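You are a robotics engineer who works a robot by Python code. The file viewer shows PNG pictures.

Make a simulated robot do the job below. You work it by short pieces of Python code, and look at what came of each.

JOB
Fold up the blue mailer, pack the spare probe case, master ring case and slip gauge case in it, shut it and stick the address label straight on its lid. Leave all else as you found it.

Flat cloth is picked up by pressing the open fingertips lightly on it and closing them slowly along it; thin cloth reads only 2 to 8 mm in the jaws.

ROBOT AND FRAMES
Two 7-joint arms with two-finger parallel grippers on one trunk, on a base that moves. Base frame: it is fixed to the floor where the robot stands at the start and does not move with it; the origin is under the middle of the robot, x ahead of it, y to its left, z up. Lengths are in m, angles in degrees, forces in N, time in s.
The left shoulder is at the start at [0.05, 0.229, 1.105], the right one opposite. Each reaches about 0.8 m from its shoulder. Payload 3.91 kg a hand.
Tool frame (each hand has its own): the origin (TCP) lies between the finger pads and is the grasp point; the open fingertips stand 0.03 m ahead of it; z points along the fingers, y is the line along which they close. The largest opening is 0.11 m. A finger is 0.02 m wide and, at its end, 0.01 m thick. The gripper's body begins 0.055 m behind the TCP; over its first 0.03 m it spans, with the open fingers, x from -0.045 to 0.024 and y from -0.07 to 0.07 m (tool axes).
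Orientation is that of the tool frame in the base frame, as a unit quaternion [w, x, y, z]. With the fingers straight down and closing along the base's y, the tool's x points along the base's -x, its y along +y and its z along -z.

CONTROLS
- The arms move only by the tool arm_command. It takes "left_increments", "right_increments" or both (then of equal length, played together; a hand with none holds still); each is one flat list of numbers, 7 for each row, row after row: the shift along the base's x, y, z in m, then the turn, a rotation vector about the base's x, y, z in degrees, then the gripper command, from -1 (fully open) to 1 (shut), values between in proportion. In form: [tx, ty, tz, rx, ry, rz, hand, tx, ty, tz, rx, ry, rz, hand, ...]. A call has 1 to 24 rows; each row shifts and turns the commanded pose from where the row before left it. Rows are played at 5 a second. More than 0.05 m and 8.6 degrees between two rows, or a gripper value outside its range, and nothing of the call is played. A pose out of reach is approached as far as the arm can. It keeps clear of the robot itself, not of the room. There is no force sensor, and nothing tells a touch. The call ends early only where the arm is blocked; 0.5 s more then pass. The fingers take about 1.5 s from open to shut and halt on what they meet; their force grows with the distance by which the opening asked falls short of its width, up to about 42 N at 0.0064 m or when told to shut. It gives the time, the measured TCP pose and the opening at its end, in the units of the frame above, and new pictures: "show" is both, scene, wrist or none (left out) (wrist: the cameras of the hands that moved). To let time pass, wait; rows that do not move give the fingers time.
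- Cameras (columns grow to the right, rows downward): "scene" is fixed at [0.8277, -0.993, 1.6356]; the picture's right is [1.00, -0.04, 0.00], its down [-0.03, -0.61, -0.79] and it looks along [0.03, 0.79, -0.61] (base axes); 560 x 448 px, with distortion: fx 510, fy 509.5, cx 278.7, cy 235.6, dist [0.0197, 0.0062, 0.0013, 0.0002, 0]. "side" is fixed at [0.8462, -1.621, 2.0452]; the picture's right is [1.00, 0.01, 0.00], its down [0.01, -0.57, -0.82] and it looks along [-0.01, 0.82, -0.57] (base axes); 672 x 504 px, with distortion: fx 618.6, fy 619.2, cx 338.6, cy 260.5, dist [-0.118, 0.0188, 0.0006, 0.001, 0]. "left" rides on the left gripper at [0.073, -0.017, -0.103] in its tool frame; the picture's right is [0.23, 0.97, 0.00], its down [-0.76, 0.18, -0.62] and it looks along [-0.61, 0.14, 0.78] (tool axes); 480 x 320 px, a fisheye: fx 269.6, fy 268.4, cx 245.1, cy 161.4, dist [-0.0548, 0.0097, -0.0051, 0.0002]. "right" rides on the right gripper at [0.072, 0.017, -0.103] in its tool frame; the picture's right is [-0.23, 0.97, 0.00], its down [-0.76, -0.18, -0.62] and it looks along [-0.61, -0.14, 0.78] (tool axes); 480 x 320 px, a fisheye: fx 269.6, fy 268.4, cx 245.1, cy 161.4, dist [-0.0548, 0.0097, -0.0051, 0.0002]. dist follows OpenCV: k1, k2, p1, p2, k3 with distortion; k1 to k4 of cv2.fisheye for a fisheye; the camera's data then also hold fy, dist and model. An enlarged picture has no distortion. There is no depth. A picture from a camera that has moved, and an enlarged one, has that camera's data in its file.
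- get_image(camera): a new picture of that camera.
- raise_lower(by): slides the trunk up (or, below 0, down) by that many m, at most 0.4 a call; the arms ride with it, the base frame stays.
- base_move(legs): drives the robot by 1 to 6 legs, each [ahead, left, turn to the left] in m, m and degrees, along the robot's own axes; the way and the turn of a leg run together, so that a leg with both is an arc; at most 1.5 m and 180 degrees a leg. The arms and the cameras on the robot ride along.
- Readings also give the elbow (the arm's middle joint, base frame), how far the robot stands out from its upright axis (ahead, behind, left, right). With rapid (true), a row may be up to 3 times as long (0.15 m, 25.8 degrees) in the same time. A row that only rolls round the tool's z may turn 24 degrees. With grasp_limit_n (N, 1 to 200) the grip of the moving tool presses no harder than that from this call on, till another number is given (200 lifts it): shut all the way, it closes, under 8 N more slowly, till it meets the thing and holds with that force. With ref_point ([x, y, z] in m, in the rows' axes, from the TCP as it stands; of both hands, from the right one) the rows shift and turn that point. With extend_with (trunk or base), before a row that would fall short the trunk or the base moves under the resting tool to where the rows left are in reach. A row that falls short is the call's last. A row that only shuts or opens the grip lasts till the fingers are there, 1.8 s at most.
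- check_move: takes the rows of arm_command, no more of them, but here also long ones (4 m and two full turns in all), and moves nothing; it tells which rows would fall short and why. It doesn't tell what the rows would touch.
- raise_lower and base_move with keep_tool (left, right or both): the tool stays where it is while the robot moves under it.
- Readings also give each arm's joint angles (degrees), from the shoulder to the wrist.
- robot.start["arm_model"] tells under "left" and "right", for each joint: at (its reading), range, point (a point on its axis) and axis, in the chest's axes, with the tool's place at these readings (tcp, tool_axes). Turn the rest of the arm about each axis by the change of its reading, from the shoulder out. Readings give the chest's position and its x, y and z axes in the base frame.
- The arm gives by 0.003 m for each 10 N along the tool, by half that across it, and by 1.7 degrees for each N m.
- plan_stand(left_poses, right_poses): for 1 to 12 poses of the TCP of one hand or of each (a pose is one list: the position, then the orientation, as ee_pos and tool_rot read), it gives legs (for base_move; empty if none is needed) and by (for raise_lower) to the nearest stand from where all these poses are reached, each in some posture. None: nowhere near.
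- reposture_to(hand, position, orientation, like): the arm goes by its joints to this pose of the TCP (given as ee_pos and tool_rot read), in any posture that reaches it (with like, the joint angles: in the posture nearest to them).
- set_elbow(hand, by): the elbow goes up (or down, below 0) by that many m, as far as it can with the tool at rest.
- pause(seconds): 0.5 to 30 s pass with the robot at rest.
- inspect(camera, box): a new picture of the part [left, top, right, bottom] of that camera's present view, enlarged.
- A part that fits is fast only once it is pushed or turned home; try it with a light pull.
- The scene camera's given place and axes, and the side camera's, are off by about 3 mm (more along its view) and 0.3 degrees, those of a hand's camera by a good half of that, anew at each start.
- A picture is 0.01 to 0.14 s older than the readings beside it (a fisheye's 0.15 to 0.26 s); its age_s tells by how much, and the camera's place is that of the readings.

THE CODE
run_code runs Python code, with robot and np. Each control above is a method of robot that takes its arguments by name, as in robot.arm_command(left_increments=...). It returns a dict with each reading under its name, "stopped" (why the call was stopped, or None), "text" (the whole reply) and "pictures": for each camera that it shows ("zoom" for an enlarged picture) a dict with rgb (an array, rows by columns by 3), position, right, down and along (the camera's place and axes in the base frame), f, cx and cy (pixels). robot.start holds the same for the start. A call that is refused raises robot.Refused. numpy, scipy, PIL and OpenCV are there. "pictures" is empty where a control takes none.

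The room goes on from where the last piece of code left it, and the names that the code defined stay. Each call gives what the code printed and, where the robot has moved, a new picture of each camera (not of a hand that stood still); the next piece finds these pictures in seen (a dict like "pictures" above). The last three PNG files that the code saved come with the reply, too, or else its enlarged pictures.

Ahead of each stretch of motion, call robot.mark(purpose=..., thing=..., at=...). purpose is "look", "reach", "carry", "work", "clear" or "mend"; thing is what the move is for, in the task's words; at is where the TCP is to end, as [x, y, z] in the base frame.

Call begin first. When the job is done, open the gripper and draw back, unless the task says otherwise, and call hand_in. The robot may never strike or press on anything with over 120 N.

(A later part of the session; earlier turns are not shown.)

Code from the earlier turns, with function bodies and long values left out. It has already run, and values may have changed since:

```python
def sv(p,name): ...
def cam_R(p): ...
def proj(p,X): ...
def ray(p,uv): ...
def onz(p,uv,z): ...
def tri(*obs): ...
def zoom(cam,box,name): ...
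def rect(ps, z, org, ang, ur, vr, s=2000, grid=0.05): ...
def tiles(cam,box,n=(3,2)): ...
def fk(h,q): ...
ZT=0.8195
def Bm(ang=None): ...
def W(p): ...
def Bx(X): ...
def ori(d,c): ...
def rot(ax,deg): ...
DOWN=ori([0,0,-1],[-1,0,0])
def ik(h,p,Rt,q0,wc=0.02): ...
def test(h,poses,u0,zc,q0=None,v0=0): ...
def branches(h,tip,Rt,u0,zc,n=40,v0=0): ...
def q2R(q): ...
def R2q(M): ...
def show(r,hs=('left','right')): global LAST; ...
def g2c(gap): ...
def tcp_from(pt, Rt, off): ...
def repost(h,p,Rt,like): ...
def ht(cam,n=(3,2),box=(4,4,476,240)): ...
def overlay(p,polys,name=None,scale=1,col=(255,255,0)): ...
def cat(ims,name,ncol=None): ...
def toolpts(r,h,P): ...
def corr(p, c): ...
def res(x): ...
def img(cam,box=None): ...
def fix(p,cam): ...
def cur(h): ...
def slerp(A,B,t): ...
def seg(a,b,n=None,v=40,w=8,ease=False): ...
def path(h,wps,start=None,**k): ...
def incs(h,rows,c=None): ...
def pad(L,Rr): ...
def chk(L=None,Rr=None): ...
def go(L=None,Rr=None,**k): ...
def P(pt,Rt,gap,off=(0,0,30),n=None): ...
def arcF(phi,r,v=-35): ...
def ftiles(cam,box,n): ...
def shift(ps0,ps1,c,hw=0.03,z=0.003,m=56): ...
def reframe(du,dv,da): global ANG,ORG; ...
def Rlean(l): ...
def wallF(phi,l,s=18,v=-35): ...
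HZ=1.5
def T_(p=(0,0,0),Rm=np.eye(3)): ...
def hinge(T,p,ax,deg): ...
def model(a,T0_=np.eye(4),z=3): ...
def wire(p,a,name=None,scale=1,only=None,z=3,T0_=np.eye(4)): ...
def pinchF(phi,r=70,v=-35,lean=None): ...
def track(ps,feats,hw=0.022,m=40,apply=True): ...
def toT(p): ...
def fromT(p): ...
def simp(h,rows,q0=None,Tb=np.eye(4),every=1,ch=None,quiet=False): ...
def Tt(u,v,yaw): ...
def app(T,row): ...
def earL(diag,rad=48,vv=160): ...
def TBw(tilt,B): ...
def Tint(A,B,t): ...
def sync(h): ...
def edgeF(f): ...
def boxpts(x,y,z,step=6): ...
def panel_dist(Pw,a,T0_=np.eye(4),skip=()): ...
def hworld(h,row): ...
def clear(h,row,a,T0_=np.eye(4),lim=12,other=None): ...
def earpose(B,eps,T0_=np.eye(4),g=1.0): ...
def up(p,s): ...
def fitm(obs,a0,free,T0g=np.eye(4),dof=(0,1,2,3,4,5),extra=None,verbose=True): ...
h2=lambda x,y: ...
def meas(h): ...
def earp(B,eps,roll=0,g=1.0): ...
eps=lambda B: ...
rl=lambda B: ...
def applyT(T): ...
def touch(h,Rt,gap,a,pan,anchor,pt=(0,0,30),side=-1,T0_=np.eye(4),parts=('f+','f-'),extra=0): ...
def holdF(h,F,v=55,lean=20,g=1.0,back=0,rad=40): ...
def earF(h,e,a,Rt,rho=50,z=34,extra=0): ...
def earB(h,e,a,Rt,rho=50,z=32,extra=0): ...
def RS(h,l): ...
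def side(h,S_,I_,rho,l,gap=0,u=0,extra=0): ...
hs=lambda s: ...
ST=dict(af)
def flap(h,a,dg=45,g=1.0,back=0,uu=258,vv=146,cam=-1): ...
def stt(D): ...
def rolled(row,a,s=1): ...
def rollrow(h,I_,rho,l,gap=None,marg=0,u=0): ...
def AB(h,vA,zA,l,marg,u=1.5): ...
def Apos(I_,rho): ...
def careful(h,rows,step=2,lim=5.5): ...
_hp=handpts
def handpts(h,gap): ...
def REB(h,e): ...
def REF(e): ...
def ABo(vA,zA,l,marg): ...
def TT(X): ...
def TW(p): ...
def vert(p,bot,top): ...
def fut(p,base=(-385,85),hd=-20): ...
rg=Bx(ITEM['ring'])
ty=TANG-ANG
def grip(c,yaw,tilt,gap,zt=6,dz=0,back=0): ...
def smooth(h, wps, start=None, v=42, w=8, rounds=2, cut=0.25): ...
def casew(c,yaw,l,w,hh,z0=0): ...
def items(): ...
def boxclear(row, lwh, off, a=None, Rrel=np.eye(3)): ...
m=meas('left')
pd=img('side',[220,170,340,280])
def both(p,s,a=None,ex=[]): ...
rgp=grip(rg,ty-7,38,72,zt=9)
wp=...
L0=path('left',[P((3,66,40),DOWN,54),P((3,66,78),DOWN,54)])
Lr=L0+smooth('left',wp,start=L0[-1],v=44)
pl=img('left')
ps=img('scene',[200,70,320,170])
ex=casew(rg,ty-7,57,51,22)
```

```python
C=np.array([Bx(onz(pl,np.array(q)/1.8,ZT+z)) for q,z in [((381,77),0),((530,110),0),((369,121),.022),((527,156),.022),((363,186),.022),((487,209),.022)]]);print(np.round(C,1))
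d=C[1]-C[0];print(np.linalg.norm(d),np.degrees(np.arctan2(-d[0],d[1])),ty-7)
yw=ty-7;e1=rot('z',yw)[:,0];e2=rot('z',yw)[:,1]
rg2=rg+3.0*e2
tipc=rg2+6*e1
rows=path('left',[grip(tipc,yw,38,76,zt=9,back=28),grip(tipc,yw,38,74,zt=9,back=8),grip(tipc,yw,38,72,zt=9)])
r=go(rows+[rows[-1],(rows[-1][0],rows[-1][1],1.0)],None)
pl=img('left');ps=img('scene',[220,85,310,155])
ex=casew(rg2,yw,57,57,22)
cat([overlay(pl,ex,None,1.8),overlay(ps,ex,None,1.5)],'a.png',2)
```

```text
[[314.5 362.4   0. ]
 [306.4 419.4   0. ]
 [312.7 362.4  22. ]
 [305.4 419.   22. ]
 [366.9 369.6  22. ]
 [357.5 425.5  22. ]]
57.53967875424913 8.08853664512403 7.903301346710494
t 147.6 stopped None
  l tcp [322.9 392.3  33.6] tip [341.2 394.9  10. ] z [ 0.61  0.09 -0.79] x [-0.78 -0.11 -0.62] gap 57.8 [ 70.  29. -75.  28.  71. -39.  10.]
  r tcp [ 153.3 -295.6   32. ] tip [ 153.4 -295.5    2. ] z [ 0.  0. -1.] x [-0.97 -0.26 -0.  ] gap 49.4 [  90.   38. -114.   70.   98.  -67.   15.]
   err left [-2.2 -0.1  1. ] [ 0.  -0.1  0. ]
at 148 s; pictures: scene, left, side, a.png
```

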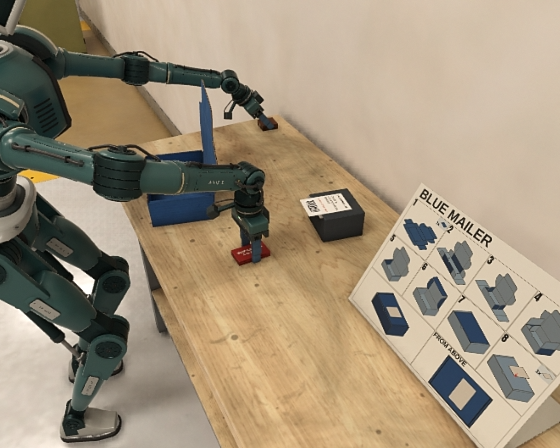

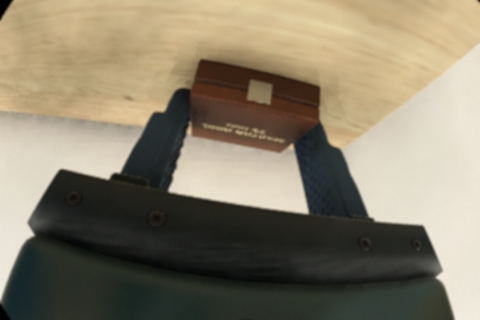

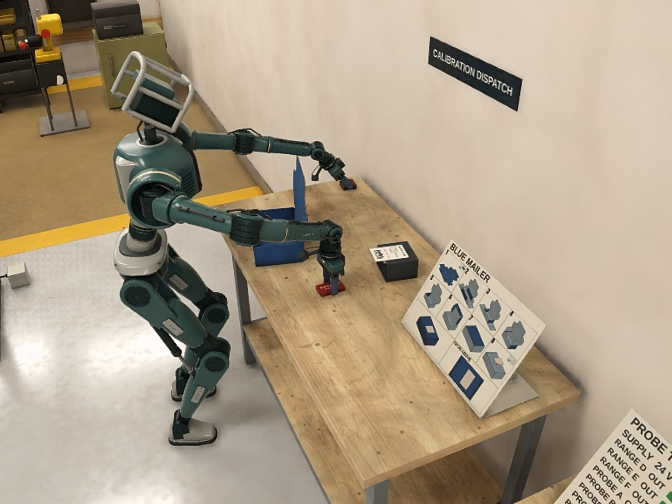

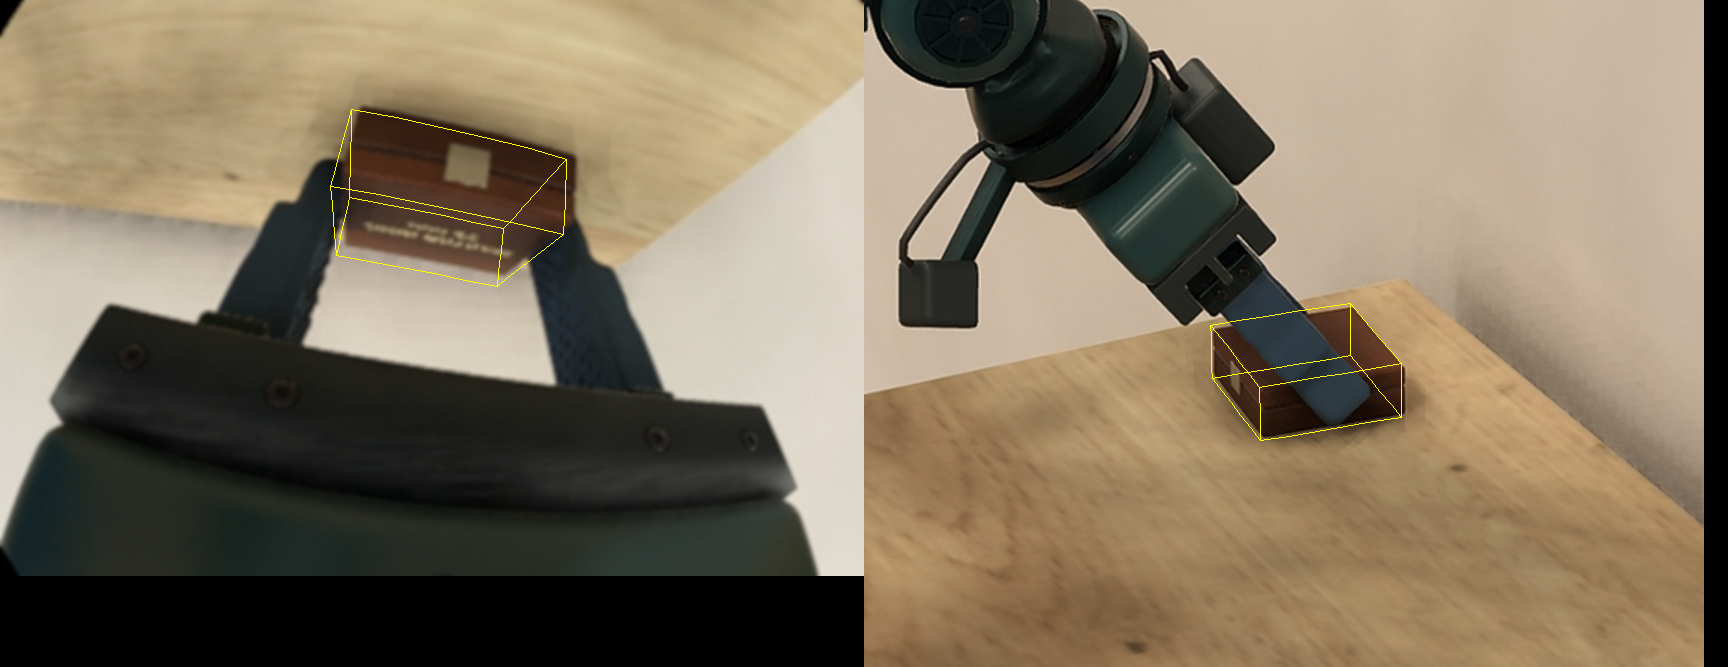

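```python
R38=rot('v',-38)@DOWN
Rg=cur('left')[1]
# case pose in the tool frame
offc=Rg.T@(np.r_[rg2[:2],11]-cur('left')[0]);Rrel=Rg.T@rot('z',yw)
wp=[P(np.r_[tipc[:2]-30*e1[:2],55],Rg,0),P((20,320,115),R38,0),P((18,30,118),R38,0),P((30,-4,95),R38,0)]
Lr=smooth('left',wp,v=44)
Lr+=path('left',[P((32,-4,60),R38,0),P((33,-4,32),R38,0),P((33,-4,17),R38,0),P((33,-4,11.5),R38,0)],start=Lr[-1])
_h=handpts
def clear2(h,row,gap,a=None,**k): return clear(h,(row[0],row[1],g2c(gap)),a or ST,**k)
for i,row in enumerate(Lr): print(i,np.round(row[0]),clear2('left',row,58,lim=16,other=cur('right')),boxclear(row,(58,58,22),offc,Rrel=Rrel))
simp('left',Lr,every=4)
print(robot.check_move(left_increments=incs('left',Lr)[0])['text'])
```

```text
0 [298. 388.  65.] ['hands 523'] Dl 277 zmin 32
1 [259. 380.  81.] ['hands 514'] Dl 240 zmin 49
2 [219. 370.  93.] ['hands 508'] Dl 205 zmin 60
3 [178. 361. 103.] ['hands 503'] Dl 174 zmin 70
4 [137. 351. 111.] ['hands 498'] Dl 151 zmin 78
5 [ 97. 337. 119.] ['hands 490'] Dl 132 zmin 87
6 [ 60. 317. 127.] ['hands 478'] Dl 111 zmin 94
7 [ 32. 285. 133.] ['hands 456'] Dl 80 zmin 100
8 [ 12. 247. 137.] ['hands 425'] Dl 55 zmin 104
9 [  1. 206. 140.] ['hands 390'] Dl 46 zmin 107
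10 [  0. 163. 140.] ['hands 349'] Sl 31 zmin 108
11 [  0. 120. 140.] ['hands 310'] Sl 30 zmin 108
12 [  1.  77. 139.] ['hands 270'] Il 31 zmin 107
13 [  3.  34. 135.] ['hands 231'] L 41 zmin 103
14 [ 12.  -4. 119.] ['hands 191'] L 32 zmin 86
15 [14. -4. 84.] ['hands 184'] B 28 zmin 51
16 [15. -4. 56.] ['cam-F 12', 'hands 183'] base 20 zmin 23
17 [15. -4. 41.] ['f+-table 11', 'f+-base 8', 'f--table 11', 'f--base 8', 'cam-F 0', 'hands 183'] base 5 zmin 8
18 [15. -4. 35.] ['f+-table 5', 'f+-base 2', 'f--table 5', 'f--base 2', 'wrist-F 12', 'cam-F 1', 'hands 183'] base 0 zmin 3
  0 e 0 0 [ 70.  40. -76.  50.  63. -45.  25.] elbow [-113.  403.  265.]
  4 e 0 0 [ 65.  70. -76. 106.  51. -56.  50.] elbow [-233.  502.  297.]
  8 e 0 0 [ 64.  73. -76. 139.  41. -73.  71.] elbow [-250.  509.  301.]
  12 e 0 0 [ 73.  34. -86. 133.  37. -99.  93.] elbow [-93. 376. 267.]
  16 e 0 0 [  73.   17. -102.  115.   31.  -91.  104.] elbow [-62. 290. 253.]
  18 e 0 0 [  71.   17. -104.  113.   28.  -89.  104.] elbow [-65. 289. 243.]
every row is in reach
at 148 s; pictures: scene, side
```

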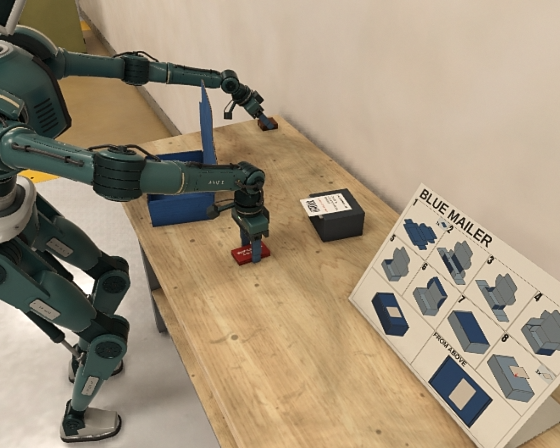

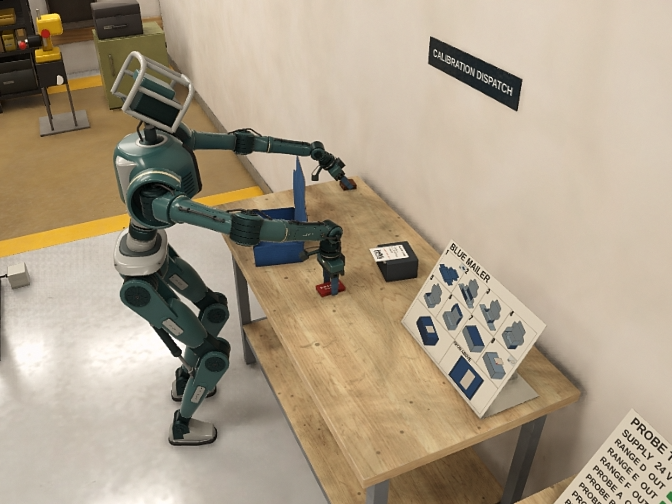

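```python
def camcube(p,d0=-32,d1=0,w=15):
    o=np.array(p['position']);A=np.array([p['right'],p['down'],p['along']]).T/1000
    c=lambda a,b,d:o+A@np.array([a,b,d])
    L=[[c(a*w,b*w,d) for a,b in[(-1,-1),(1,-1),(1,1),(-1,1),(-1,-1)]] for d in(d0,d1)]
    return L+[[c(a*w,b*w,d0),c(a*w,b*w,d1)] for a in(-1,1) for b in(-1,1)]
pr_=img('right');z1=img('scene',[215,92,250,127]);z2=img('scene',[198,195,233,230]);z3=img('side',[300,160,335,190])
cat([overlay(z1,camcube(pl),None,1),overlay(z2,camcube(pr_),None,1),overlay(z3,camcube(pl),None,0.88)],'a.png',3)
```

```text
at 148 s; pictures: a.png
```

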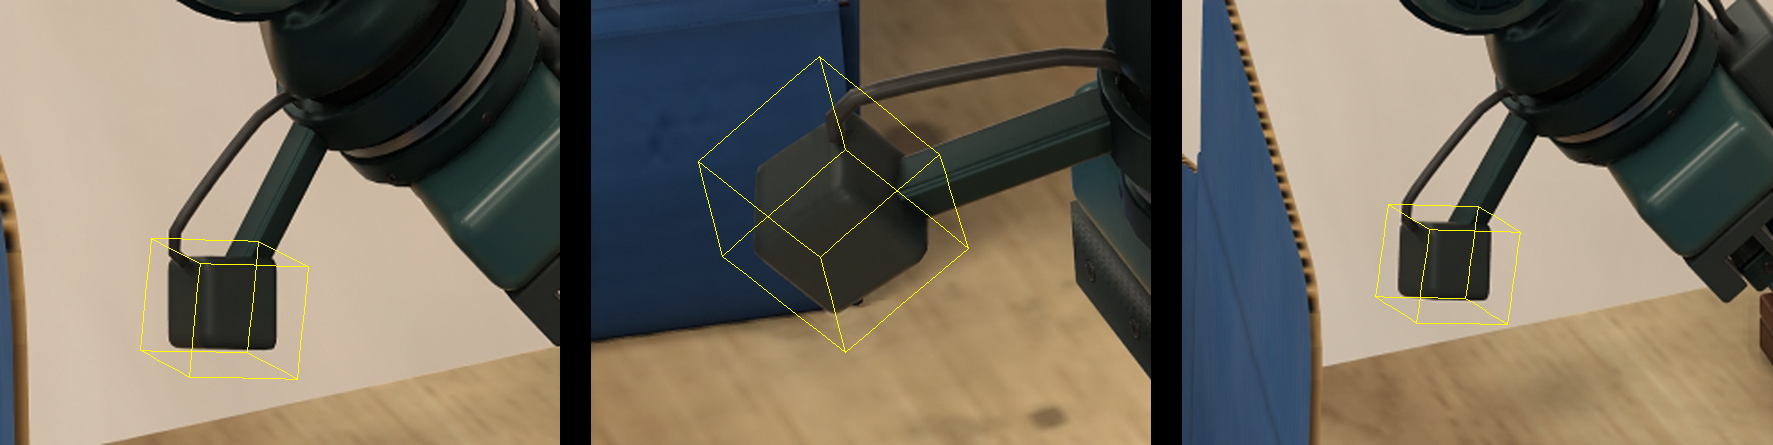

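```python
CAMT={'left':(np.array([73,-17,-103.]),np.array([[0.23,0.97,0],[-0.76,0.18,-0.62],[-0.61,0.14,0.78]])),'right':(np.array([72,17,-103.]),np.array([[-0.23,0.97,0],[-0.76,-0.18,-0.62],[-0.61,-0.14,0.78]]))}
def handpts(h,gap):
    o=_hp(h,gap)
    o['body']=np.concatenate([boxpts((-26,26),(-71,71),(-108,-54)),boxpts((-46,-24),(-28,28),(-125,-70))])
    c,A=CAMT[h];cube=boxpts((-14,14),(-14,14),(-29,0),5)@A+c
    a=c-14*A[2];b=np.array([36,a[1]*0.45,-138.]);br=np.concatenate([a+(b-a)*t+boxpts((-7,7),(-7,7),(-7,7),7) for t in np.linspace(0,1,9)])
    o['cam']=np.concatenate([cube,br]);return o
for i,row in enumerate(Lr[-5:]): print(i,np.round(row[0]),clear2('left',row,66,lim=20))
robot.mark(purpose='carry',thing='master ring case',at=[float(x) for x in W(Lr[-1][0])])
r=go(Lr[:-3],None)
pl=img('left');ps=img('scene',[110,110,250,240]);pd=img('side',[210,170,330,280])
m=meas('left');cc=m[0]+m[1]@offc
ex=casew(cc,0,58,58,22,z0=cc[2]-11)+casew((3,66),0,140,45,21,z0=3)
cat([both(pl,1.8,ex=ex),up(pl,1.8),both(ps,1.5,ex=ex),both(pd,1.25,ex=ex)],'a.png',2)
```

```text
0 [ 12.  -4. 119.] []
1 [14. -4. 84.] []
2 [15. -4. 56.] ['cam-F 18']
3 [15. -4. 41.] ['f+-table 11', 'f+-base 8', 'f--table 11', 'f--base 8', 'wrist-F 17', 'cam-F 15']
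4 [15. -4. 35.] ['f+-table 5', 'f+-base 2', 'f--table 5', 'f--base 2', 'wrist-F 12', 'cam-F 14']
t 151.4 stopped None
  l tcp [12.  -4.  85.1] tip [30.6 -4.  61.5] z [ 0.62 -0.   -0.79] x [-0.79  0.   -0.62] gap 57.8 [ 67.  18. -91. 118.  29. -98.  96.]
  r tcp [ 153.4 -295.4   32. ] tip [ 153.4 -295.3    2. ] z [ 0.  0. -1.] x [-0.97 -0.26 -0.  ] gap 49.4 [  90.   38. -114.   70.   98.  -67.   15.]
   err left [-1.5  0.   1.5] [-0.  -0.2 -0. ]
at 151 s; pictures: scene, left, side, a.png
```

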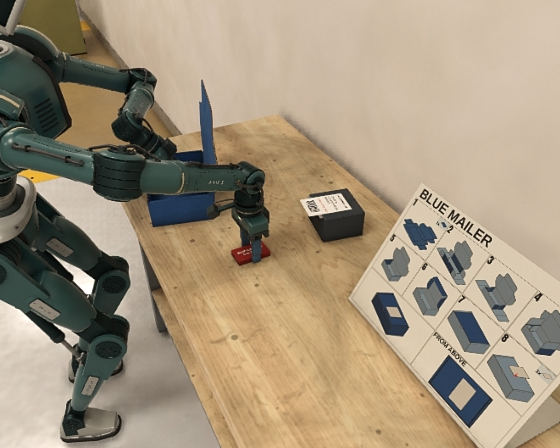

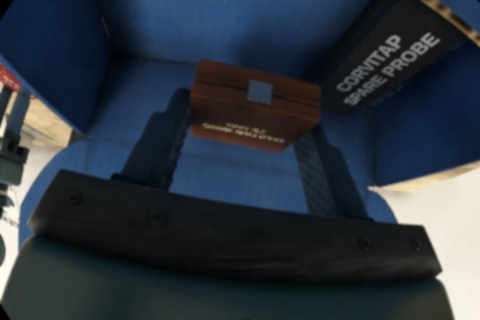

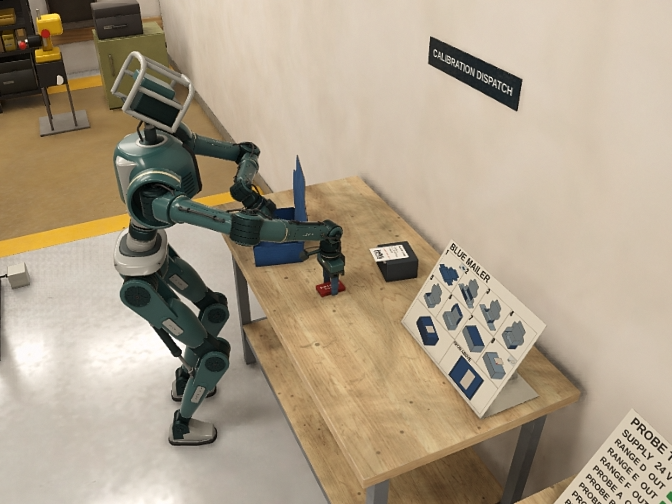

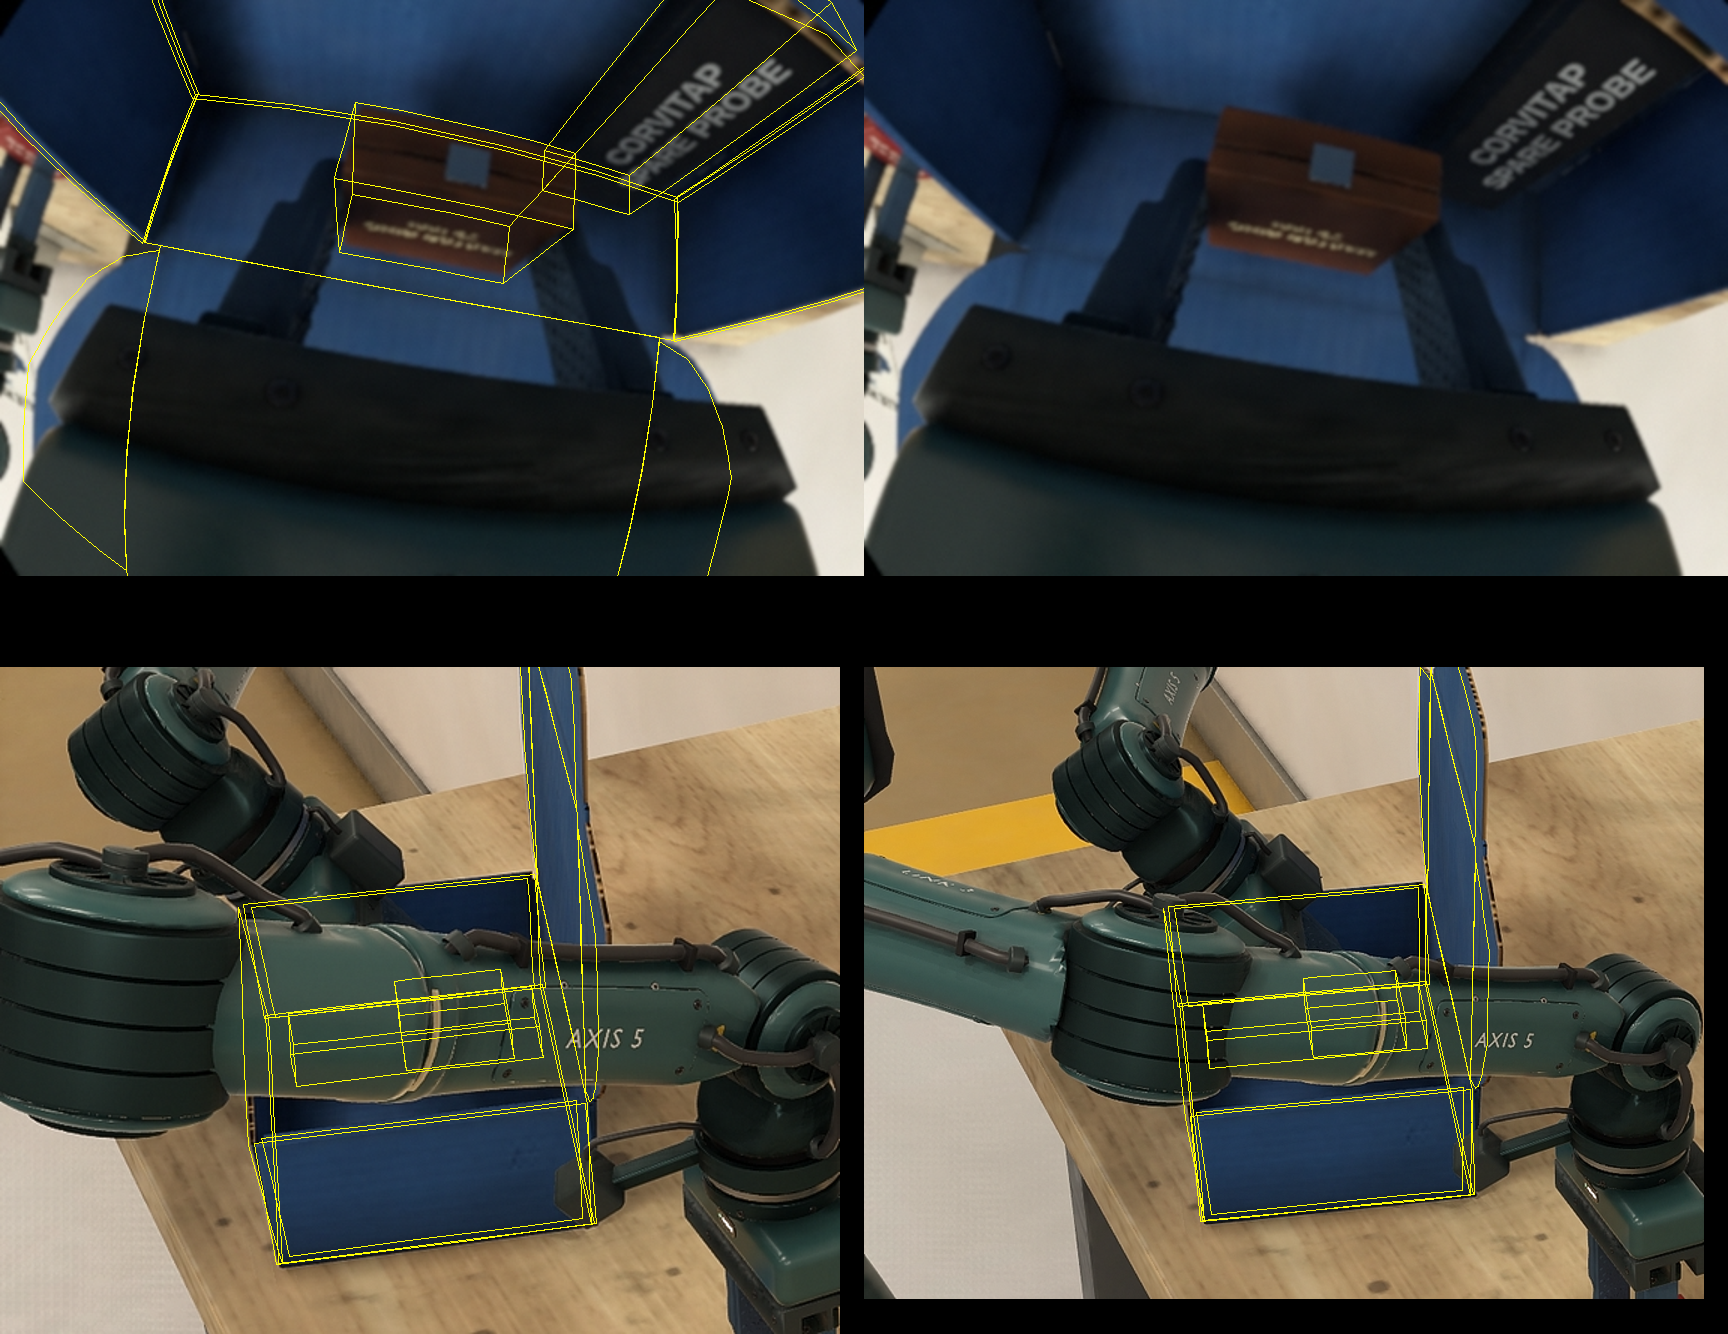

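```python
rows=Lr[-3:]
r=go(rows+[rows[-1],(rows[-1][0],rows[-1][1],g2c(67))],None)
pl=img('left');up(pl,2).save('a.png')
```

```text
t 152.7 stopped None
  l tcp [12.  -4.5 36.7] tip [30.6 -4.4 13.1] z [ 0.62  0.   -0.79] x [-0.79 -0.   -0.62] gap 66.6 [ 63.  18. -96. 114.  23. -93.  97.]
  r tcp [ 153.3 -295.6   32. ] tip [ 153.4 -295.5    2. ] z [ 0.  0. -1.] x [-0.97 -0.26 -0.  ] gap 49.4 [  90.   38. -114.   70.   98.  -67.   15.]
   err left [-2.5 -0.5  1.6] [ 0.  -0.2  0.1]
at 153 s; pictures: scene, left, side, a.png
```

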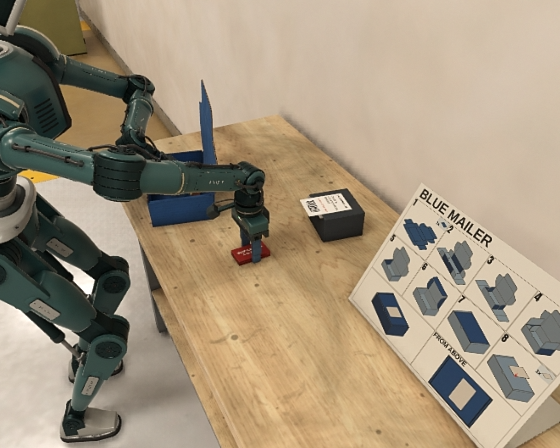

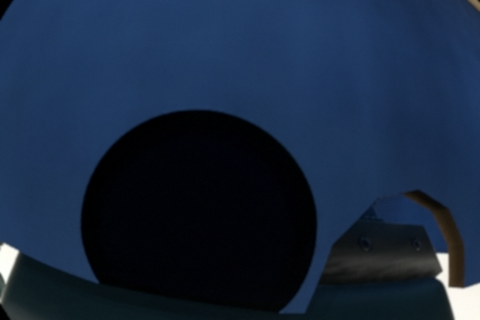

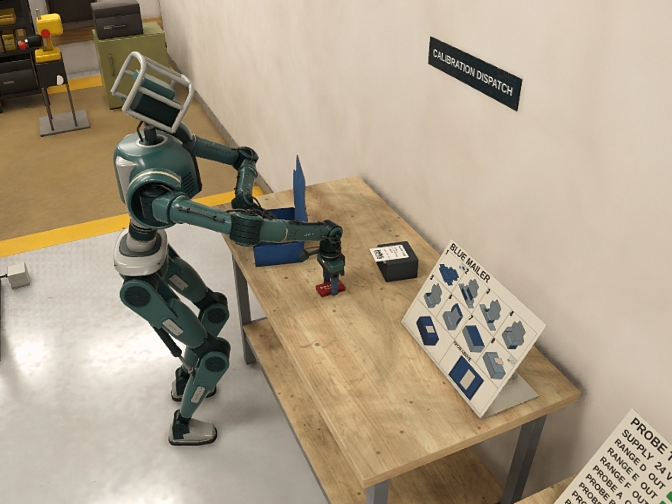

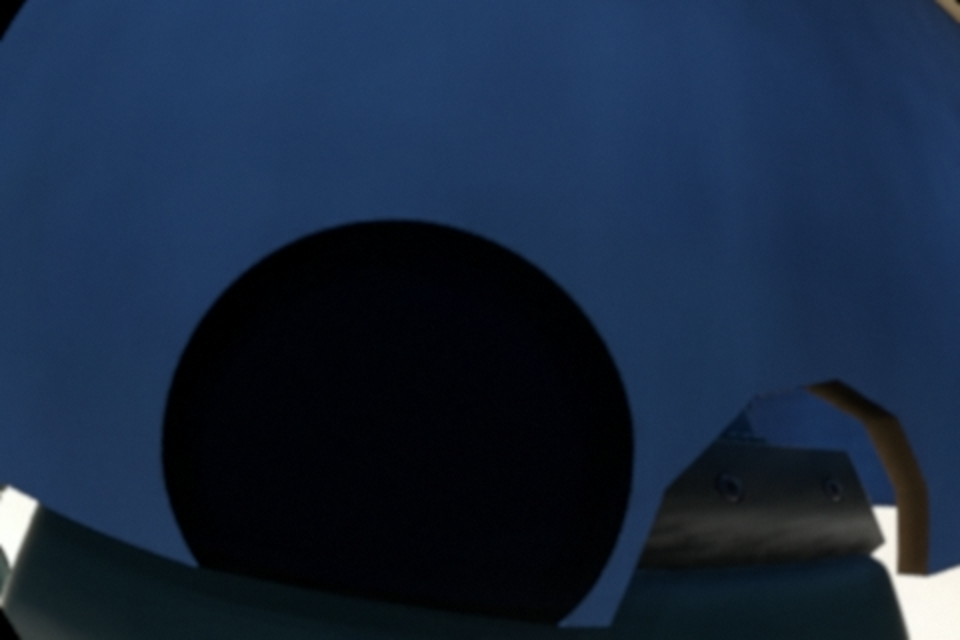

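```python
def A_(**k): a=dict(ST);a.update(k);return a
def Lof(phi,a=ST): return 180-a['B']-phi   # lid crease angle for an opening phi from horizontal
def fl(h,phi,D,g=1.0,back=0,dg=75): return flap(h,A_(L=Lof(phi),Dl=D,Dr=D),dg=dg,g=g,back=back,uu=269,vv=153)
def tk(phi,T,g=1.0,back=0,dg=20,s=52,vv=94,cam=1,dn=0):
    l=np.radians(dg);d=np.array([np.sin(l),-np.cos(l),0])
    return app(model(A_(L=Lof(phi),T=T))['T'][0],(np.array([316+s,vv,HZ+dn])-(30+back)*d,ori(d,[cam,0,0]),g))
seq=[(93,D) for D in (0,25,50,75,100)]+[(p,100) for p in (80,65,50,42)]
Q={}
for h in('left','right'):
    rows=path(h,[P((0,140 if h=='left' else -140,220),DOWN,30),fl(h,93,0,back=40)],v=80,w=20)
    q=simp(h,rows,quiet=True)
    for p,D in seq:
        row=fl(h,p,D);print(h,p,D,np.round(row[0]),[c for c in clear(h,row,A_(L=Lof(p),Dl=D,Dr=D),lim=15) if '-D'+h[0] not in c or c[0]!='f'],end='');q=simp(h,[row],q0=q)
    Q[h]=q
q=Q['left']
rows=path('left',[fl('left',42,90,back=35),tk(42,0,back=40)],start=fl('left',42,100),v=60,w=15);q=simp('left',rows,q0=q,every=3)
for p,T in[(42,0),(42,25),(40,50),(36,75),(30,92),(25,97),(21,97)]:
    row=tk(p,T);print(p,T,np.round(row[0]),[c for c in clear('left',row,A_(L=Lof(p),Dl=89,Dr=89,T=T),lim=15) if '-T' not in c or c[0]!='f'],end='');q=simp('left',[row],q0=q)
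```

```text
left 93 0 [ 93. 161. 217.] []  0 e 0 0 [ 94.  44. -86.  91. 106. -87. -41.] elbow [-112.  417.  365.]
left 93 25 [ 74. 156. 218.] []  0 e 0 0 [ 97.  48. -88. 102. 101. -82. -10.] elbow [-127.  432.  372.]
left 93 50 [ 58. 144. 219.] []  0 e 0 0 [ 99.  47. -91. 109.  95. -81.  23.] elbow [-127.  431.  382.]
left 93 75 [ 49. 127. 220.] []  0 e 0 0 [102.  43. -93. 112.  91. -84.  55.] elbow [-113.  413.  395.]
left 93 100 [ 48. 107. 220.] ['body-T 13']  0 e 0 0 [105.  36. -96. 110.  90. -87.  84.] elbow [-94. 381. 411.]
left 80 100 [ 17. 107. 208.] ['body-T 13']  0 e 0 0 [105.  39. -99. 126.  75. -85.  99.] elbow [-103.  395.  409.]
left 65 100 [-15. 107. 185.] ['body-T 13']  0 e 0 0 [ 102.   37. -105.  140.   52.  -91.  116.] elbow [-96. 390. 394.]
left 50 100 [-40. 107. 156.] ['body-T 13']  0 e 11 2 [  94.   28. -116.  144.   27. -105.  131.] elbow [-67. 346. 356.]
left 42 100 [-49. 107. 138.] ['body-T 13']  0 e 8 1 [  86.   25. -123.  144.    9. -115.  133.] elbow [-63. 332. 312.]
right 93 0 [  93. -161.  217.] []  0 e 0 0 [ 99.  40. -93.  90. 109. -83. -40.] elbow [-106. -426.  383.]
right 93 25 [  74. -156.  218.] []  0 e 0 0 [101.  44. -95. 101. 103. -79.  -8.] elbow [-119. -440.  391.]
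right 93 50 [  58. -144.  219.] []  0 e 0 0 [104.  43. -96. 108.  97. -78.  25.] elbow [-119. -437.  402.]
right 93 75 [  49. -127.  220.] []  0 e 0 0 [106.  38. -98. 110.  93. -80.  57.] elbow [-106. -416.  415.]
right 93 100 [  48. -107.  220.] ['body-T 13']  0 e 0 0 [ 109.   30. -101.  108.   93.  -84.   86.] elbow [ -89. -382.  430.]
right 80 100 [  17. -107.  208.] ['body-T 13']  0 e 0 0 [ 109.   33. -103.  124.   77.  -82.  102.] elbow [ -95. -393.  430.]
right 65 100 [ -15. -107.  185.] ['body-T 13']  0 e 0 0 [ 106.   31. -108.  137.   55.  -89.  121.] elbow [ -85. -383.  415.]
right 50 100 [ -40. -107.  156.] ['body-T 13']  0 e 0 0 [  99.   22. -119.  144.   30. -104.  137.] elbow [ -61. -342.  379.]
right 42 100 [ -49. -107.  138.] ['body-T 13']  0 e 0 0 [  92.   17. -126.  143.   17. -114.  142.] elbow [ -51. -317.  347.]
  0 e 32 7 [ 103.    0. -138.  144.   32. -115.  157.] elbow [-45. 204. 402.]
  1 e 55 9 [ 117.    9. -138.  144.   34.  -87.  156.] elbow [-67. 250. 471.]
  2 e 51 9 [ 130.   38. -147.  144.   30.  -43.  135.] elbow [-148.  401.  495.]
  3 e 30 7 [ 131.   60. -147.  144.   46.  -29.  109.] elbow [-212.  479.  441.]
  4 e 9 2 [ 126.   73. -141.  144.   70.  -27.   84.] elbow [-258.  511.  392.]
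  6 e 0 0 [ 101.   81. -116.  131.  135.  -34.   30.] elbow [-280.  521.  349.]
  9 e 0 0 [ 36.  69. -55. 109. 164. -67.  22.] elbow [-264.  501.  250.]
  10 e 0 0 [ 22.  59. -38. 103. 164. -76.  32.] elbow [-270.  476.  193.]
42 0 [-64. 122. 211.] []  0 e 0 0 [ 18.  53. -32. 109. 157. -70.  39.] elbow [-272.  458.  164.]
42 25 [-72. 122. 195.] []  0 e 0 0 [ 16.  49. -26. 109. 145. -77.  23.] elbow [-273.  445.  148.]
40 50 [-77. 122. 172.] []  0 e 0 0 [ 14.  47. -22. 110. 134. -80.   2.] elbow [-277.  438.  139.]
36 75 [-75. 122. 144.] ['f+-Dl 11']  0 e 0 0 [ 11.  46. -19. 113. 123. -79. -22.] elbow [-289.  435.  132.]
30 92 [-72. 122. 119.] ['f+-Dl 1']  0 e 0 0 [  6.  45. -16. 115. 114. -76. -42.] elbow [-306.  433.  125.]
25 97 [-71. 122. 104.] ['f+-F 13', 'f+-EFl 14', 'f+-Sl 11', 'f+-Il 11', 'f+-Dl 0', 'f--F 11', 'f--Il 15']  0 e 0 0 [  3.  44. -14. 116. 111. -73. -52.] elbow [-319.  430.  121.]
21 97 [-73. 122.  93.] ['f+-F 10', 'f+-EFl 4', 'f+-Sl 2', 'f+-Il 1', 'f+-Dl 0', 'f--F 0', 'f--EFl 8', 'f--Sl 6', 'f--Il 4']  0 e 0 0 [  1.  44. -14. 116. 109. -72. -57.] elbow [-327.  429.  119.]
at 153 s; pictures: none, as the robot has not moved
```

```python
Tb=T_((100,0,0),np.eye(3))
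def fl(h,phi,D,g=1.0,back=0,dg=75,uu=269,vv=153,cam=-1): return flap(h,A_(L=Lof(phi),Dl=D,Dr=D),dg=dg,g=g,back=back,uu=uu,vv=vv,cam=cam)
for dg,T,uu,vv in((75,0,269,153),(60,31,268,158),(50,45,266,160)):
  print('== dg',dg)
  for h in('left','right'):
    rows=path(h,[P((0,140 if h=='left' else -140,220),DOWN,30),fl(h,93,0,back=40,dg=dg,uu=uu,vv=vv)],v=80,w=20)
    q=simp(h,rows,quiet=True)
    for p,D in [(93,0),(93,50),(93,100),(70,100),(55,100),(48,100),(40,100)]:
        row=fl(h,p,D,dg=dg,uu=uu,vv=vv)
        if h=='left' or p in(48,):
            print(h,p,D,np.round(row[0]),[c for c in clear(h,row,A_(L=Lof(p),Dl=D,Dr=D,T=T),lim=15) if '-D'+h[0] not in c or c[0]!='f'],end='');q=simp(h,[row],q0=q,Tb=Tb)
        else: q=simp(h,[row],q0=q,Tb=Tb,quiet=True)
        if p==48: Q[h,dg]=q
print('== corner pinch after flaps')
q=Q['left',75]
rows=path('left',[fl('left',48,90,back=35),tk(48,0,back=40,dg=-45,s=45,vv=85)],start=fl('left',48,100),v=60,w=15);q=simp('left',rows,q0=q,every=2,Tb=Tb)
for p,T in[(48,0),(48,20),(48,40),(48,60),(48,75),(48,85)]:
    row=tk(p,T,dg=-45,s=45,vv=85);print(p,T,np.round(row[0]),[c for c in clear('left',row,A_(L=Lof(p),Dl=89,Dr=89,T=T),lim=15) if '-T' not in c or c[0]!='f'],end='');q=simp('left',[row],q0=q,Tb=Tb)
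```

```text
== dg 75
left 93 0 [ 93. 161. 217.] []  0 e 0 0 [ 94.  27. -87.  57. 105. -91. -59.] elbow [-66. 341. 368.]
left 93 50 [ 58. 144. 219.] []  0 e 0 0 [ 97.  36. -90.  82.  96. -82.   7.] elbow [-88. 381. 379.]
left 93 100 [ 48. 107. 220.] ['body-T 13']  0 e 0 0 [101.  27. -96.  85.  89. -86.  68.] elbow [-70. 340. 400.]
left 70 100 [ -5. 107. 194.] ['body-T 13']  0 e 0 0 [ 98.  37. -98. 116.  59. -81.  94.] elbow [-92. 387. 378.]
left 55 100 [-32. 107. 166.] ['body-T 13']  0 e 0 0 [  91.   38. -104.  128.   33.  -86.  108.] elbow [-93. 393. 347.]
left 48 100 [-42. 107. 151.] ['body-T 13']  0 e 0 0 [  87.   38. -107.  131.   19.  -90.  113.] elbow [-93. 391. 325.]
left 40 100 [-51. 107. 133.] ['body-T 13']  0 e 0 0 [  80.   37. -110.  131.    3.  -95.  116.] elbow [-95. 387. 293.]
right 48 100 [ -42. -107.  151.] ['body-T 13']  0 e 0 0 [  92.   31. -111.  128.   23.  -90.  118.] elbow [ -77. -384.  346.]
== dg 60
left 93 0 [ 93. 173. 213.] []  0 e 0 0 [ 87.  33. -77.  57. 110. -88. -64.] elbow [-79. 369. 337.]
left 93 50 [ 48. 152. 216.] []  0 e 0 0 [ 85.  46. -77.  97.  85. -73.  11.] elbow [-121.  427.  332.]
left 93 100 [ 36. 105. 216.] ['body-T 11']  0 e 0 0 [ 91.  31. -84. 100.  65. -91.  77.] elbow [-74. 360. 351.]
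left 70 100 [-15. 105. 186.] ['body-T 11']  0 e 0 0 [ 84.  37. -92. 124.  34. -92.  99.] elbow [-91. 387. 320.]
left 55 100 [-40. 105. 156.] ['body-T 11']  0 e 0 0 [  77.   37. -101.  130.    6.  -98.  108.] elbow [-96. 385. 283.]
left 48 100 [-48. 105. 140.] ['body-T 11']  0 e 0 0 [  71.   36. -105.  130.   -8. -100.  110.] elbow [-102.  383.  257.]
left 40 100 [-56. 105. 121.] ['body-T 11']  0 e 0 0 [  63.   35. -106.  127.  -24. -101.  111.] elbow [-116.  380.  222.]
right 48 100 [ -48. -105.  140.] ['body-T 11']  0 e 0 0 [  79.   29. -111.  127.   -2. -103.  117.] elbow [ -79. -373.  283.]
== dg 50
left 93 0 [ 93. 179. 208.] []  0 e 0 0 [ 82.  35. -71.  56. 115. -86. -68.] elbow [-87. 381. 316.]
left 93 50 [ 43. 156. 211.] []  0 e 0 0 [ 74.  51. -67. 104.  78. -66.  11.] elbow [-146.  447.  297.]
left 93 100 [ 29. 104. 212.] []  0 e 0 0 [ 80.  31. -75. 108.  48. -97.  79.] elbow [-78. 362. 304.]
left 70 100 [-19. 104. 179.] []  0 e 0 0 [ 73.  36. -87. 127.  14. -98.  96.] elbow [-99. 383. 268.]
left 55 100 [-42. 104. 148.] []  0 e 0 0 [  64.   36.  -97.  128.  -14. -100.  103.] elbow [-114.  382.  228.]
left 48 100 [-50. 104. 132.] []  0 e 0 0 [  57.   35.  -98.  126.  -28. -100.  104.] elbow [-129.  381.  200.]
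left 40 100 [-56. 104. 113.] ['cam-table 12']  0 e 0 0 [ 50.  35. -99. 121. -43. -98. 106.] elbow [-148.  378.  172.]
right 48 100 [ -50. -104.  132.] []  0 e 0 0 [  65.   29. -106.  123.  -23. -105.  109.] elbow [-101. -375.  222.]
== corner pinch after flaps
  0 e 0 0 [  90.   41. -108.  139.   20.  -91.  105.] elbow [-104.  407.  339.]
  2 e 0 0 [ 89.  52. -93. 139.  41. -77. 114.] elbow [-144.  451.  341.]
  4 e 0 0 [ 87.  63. -83. 137.  61. -61. 122.] elbow [-189.  483.  339.]
  6 e 0 0 [ 83.  71. -77. 134.  80. -45. 128.] elbow [-230.  504.  335.]
  7 e 0 0 [ 81.  75. -75. 133.  89. -38. 131.] elbow [-249.  511.  334.]
48 0 [-65. 106. 244.] []  0 e 0 0 [ 78.  67. -77. 130.  79. -37. 138.] elbow [-213.  495.  321.]
48 20 [-79. 106. 226.] []  0 e 0 0 [ 55.  70. -65. 137.  41. -27. 148.] elbow [-244.  503.  282.]
48 40 [-86. 106. 204.] []  0 e 0 0 [ 16.  62. -38. 137.  10. -18. 143.] elbow [-292.  486.  200.]
48 60 [-86. 106. 181.] []  0 e 0 0 [ -2.  48. -26. 128.  -3.   2. 125.] elbow [-339.  441.  130.]
48 75 [-80. 106. 165.] ['body-F 8', 'body-EFl 10', 'body-Sl 11']  0 e 0 0 [ -5.  39. -24. 118.  -7.  19. 113.] elbow [-350.  406.   98.]
48 85 [-74. 106. 155.] ['body-F 3', 'body-EFl 2', 'body-Sl 0', 'body-Il 6']  0 e 0 0 [ -3.  34. -24. 110.  -9.  31. 106.] elbow [-345.  384.   83.]
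at 153 s; pictures: none, as the robot has not moved
```

```python
def tk(phi,T,g=1.0,back=0,dg=-60,s=36,vv=62,cam=-1,dn=0):
    l=np.radians(dg);d=np.array([np.sin(l),-np.cos(l),0])
    return app(model(A_(L=Lof(phi),T=T))['T'][0],(np.array([316+s,vv,HZ+dn])-(30+back)*d,ori(d,[cam,0,0]),g))
Rtk=tk(93,0)[1]
L0=path('left',[P((33,-4,40),R38,67),P((33,-4,80),R38,67)])
Lr=L0+smooth('left',[P((33,0,125),R38,67),P((35,70,230),slerp(R38,Rtk,0.42),44)],start=L0[-1],v=44,w=8.3)
Rr=smooth('right',[P((150,-295,50),cur('right')[1],0),P((70,-290,108),DOWN,0)],v=30)
for i,row in enumerate(Lr): print(i,np.round(row[0]),clear('left',row,ST,lim=20))
for i,row in enumerate(Rr): print(i,np.round(row[0]),clear2('right',row,50,lim=20))
q=simp('left',Lr,every=3)
Tb=T_((85,0,0),np.eye(3))
print('after step')
st=(Lr[-1][0]-[85,0,0],Lr[-1][1],Lr[-1][2])
rows=smooth('left',[tk(93,0,g2c(34),back=75),tk(93,0,g2c(34),back=0)],start=st)
for i,row in enumerate(rows): print(i,np.round(row[0]),clear('left',row,ST,lim=20))
q=simp('left',rows,q0=q,Tb=Tb,every=3)
for T in (0,30,60,89):
    row=tk(93,T);print(T,np.round(row[0]),clear('left',row,A_(T=T),lim=25),end='');q=simp('left',[row],q0=q,Tb=Tb)
print(chk(Lr,Rr)['text'])
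```

```text
0 [15. -4. 64.] []
1 [ 15.  -4. 104.] []
2 [ 15.   3. 142.] []
3 [ 16.  18. 171.] []
4 [ 18.  34. 193.] []
5 [ 19.  49. 214.] []
6 [ 20.  65. 234.] []
7 [ 22.  80. 255.] []
0 [ 150. -295.   61.] []
1 [ 137. -294.   86.] []
2 [ 116. -293.  105.] []
3 [  93. -291.  121.] []
4 [  70. -290.  138.] []
  0 e 0 0 [ 66.  18. -94. 116.  27. -95.  97.] elbow [-75. 295. 224.]
  3 e 0 0 [ 84.  26. -90. 126.  47. -92.  90.] elbow [-63. 333. 317.]
  6 e 0 0 [ 93.  43. -83. 129.  68. -76.  58.] elbow [-111.  416.  360.]
  7 e 0 0 [ 94.  48. -81. 128.  76. -74.  45.] elbow [-128.  435.  366.]
after step
0 [-40.  85. 270.] []
1 [-16.  90. 286.] []
2 [  8.  95. 301.] []
3 [ 31. 100. 317.] []
4 [ 55. 103. 330.] ['f+-T 9']
5 [ 78. 106. 340.] ['f+-T 8']
6 [ 99.  97. 332.] ['f+-T 15', 'f--T 15']
7 [ 97.  77. 297.] ['f+-T 15', 'f--T 15']
  0 e 0 0 [ 95.  48. -79. 121.  84. -72.  29.] elbow [-129.  436.  367.]
  3 e 0 0 [ 95.  41. -73.  92. 104. -80. -14.] elbow [-104.  405.  375.]
  6 e 0 0 [ 99.  23. -75.  53. 113. -95. -53.] elbow [-61. 319. 397.]
  7 e 0 0 [ 96.  23. -77.  57. 112. -90. -51.] elbow [-58. 319. 381.]
0 [ 97.  77. 297.] ['f+-T 0', 'f--T 0']  0 e 0 0 [ 96.  23. -78.  57. 113. -90. -51.] elbow [-59. 320. 382.]
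30 [ 66.  77. 291.] ['f+-T 0', 'f--T 0']  0 e 0 0 [ 92.  40. -76.  96.  90. -66. -41.] elbow [-100.  402.  358.]
60 [ 42.  77. 269.] ['f+-T 0', 'f--T 0']  0 e 0 0 [ 77.  49. -73. 119.  47. -51. -27.] elbow [-137.  440.  304.]
89 [ 32.  77. 240.] ['f+-T 0', 'f--T 0']  0 e 0 0 [ 49.  49. -63. 124.  -7. -39. -17.] elbow [-179.  439.  210.]
check 8 rows: every row is in reach
every row is in reach
at 153 s; pictures: scene, side
```

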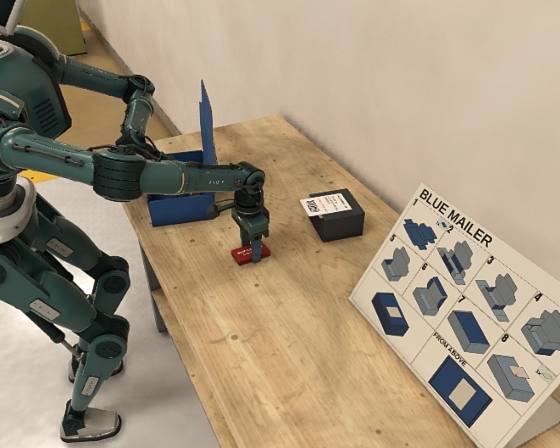

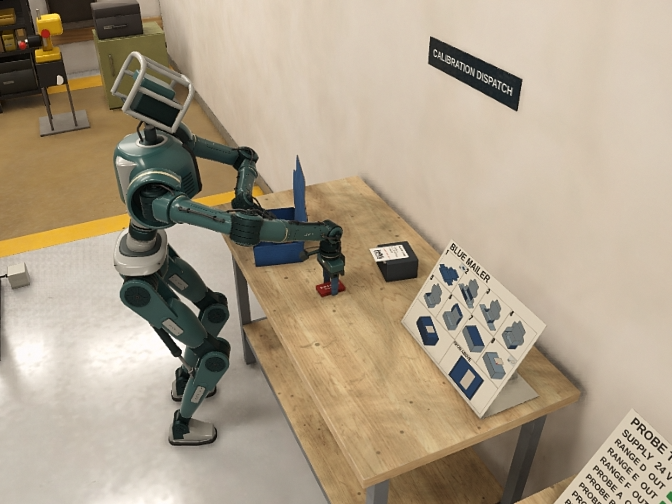

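```python
Lr=L0+smooth('left',[P((33,0,125),R38,67),P((35,70,275),slerp(R38,Rtk,0.5),44)],start=L0[-1],v=44,w=8.3)
robot.mark(purpose='carry',thing='slip gauge case (left hand draws back from the ring case)',at=[float(x) for x in W((-22,-66,35.5))])
r=go(Lr,Rr)
pl0=img('left')
r=robot.base_move(legs=[[-0.085,0,0]]);print(r['text'][-300:]);show(r);sync('left');sync('right')
print(Bx(np.r_[r['robot x, y, heading'][:2],ZT]),r['robot x, y, heading'])
pl=img('left');ps=img('scene',[110,70,270,250]);pd=img('side',[210,140,350,280]);pr_=img('right')
ex=casew((26,-4),0,58,58,22,z0=3)+casew((3,66),0,140,45,21,z0=3)
cat([both(pl0,1.8,ex=ex),up(pr_,1.8),both(ps,1.5,ex=ex),both(pd,1.25,ex=ex)],'a.png',2)
```

```text
t 155.1 stopped None
  l tcp [ 22.4  82.  302.5] tip [ 34.2  70.3 277.5] z [ 0.39 -0.39 -0.83] x [-0.59  0.59 -0.55] gap 44.0 [ 85.  44. -60. 123.  83. -86.  32.]
  r tcp [  72.  -291.5  137.2] tip [  72.1 -291.4  107.2] z [ 0.  0. -1.] x [-1.   -0.01 -0.  ] gap 49.4 [ 105.   53. -113.   99.   97.  -78.   43.]
   err left [-0.9  0.3  2.4] [-0.1 -0.1 -0. ]
   err right [ 2.  -1.5 -0.8] [ 0.2 -0.2  0.4]
9]
right_elbow: [0.4469, -0.2703, 1.207]
trunk travel left (down, up): [-0.382, 0.121]
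robot x, y, heading: [0.1226, 0.1437, 10.0]
stands out: [0.521, 0.295, 0.503, 0.536]
chest position: [0.1225, 0.1453, 1.1618]
chest axes: [[0.9846, 0.1748, 0.0003], [-0.1748, 0.9846, 0.0], [-0.0003, -0.0001, 1.0]]
t 156.5 stopped None
  l tcp [-63.5  81.6 302.2] tip [-51.7  69.9 277.3] z [ 0.4  -0.39 -0.83] x [-0.59  0.59 -0.56] gap 44.0 [ 85.  44. -60. 123.  83. -86.  32.]
  r tcp [ -14.4 -289.8  136.6] tip [ -14.3 -289.7  106.6] z [ 0.  0. -1.] x [-1.   -0.01 -0.  ] gap 49.4 [ 105.   53. -113.   99.   97.  -78.   43.]
[-487.33447717  -11.40530753    0.        ] [0.1226, 0.1437, 10.0]
at 156 s; pictures: scene, right, left, side, a.png
```

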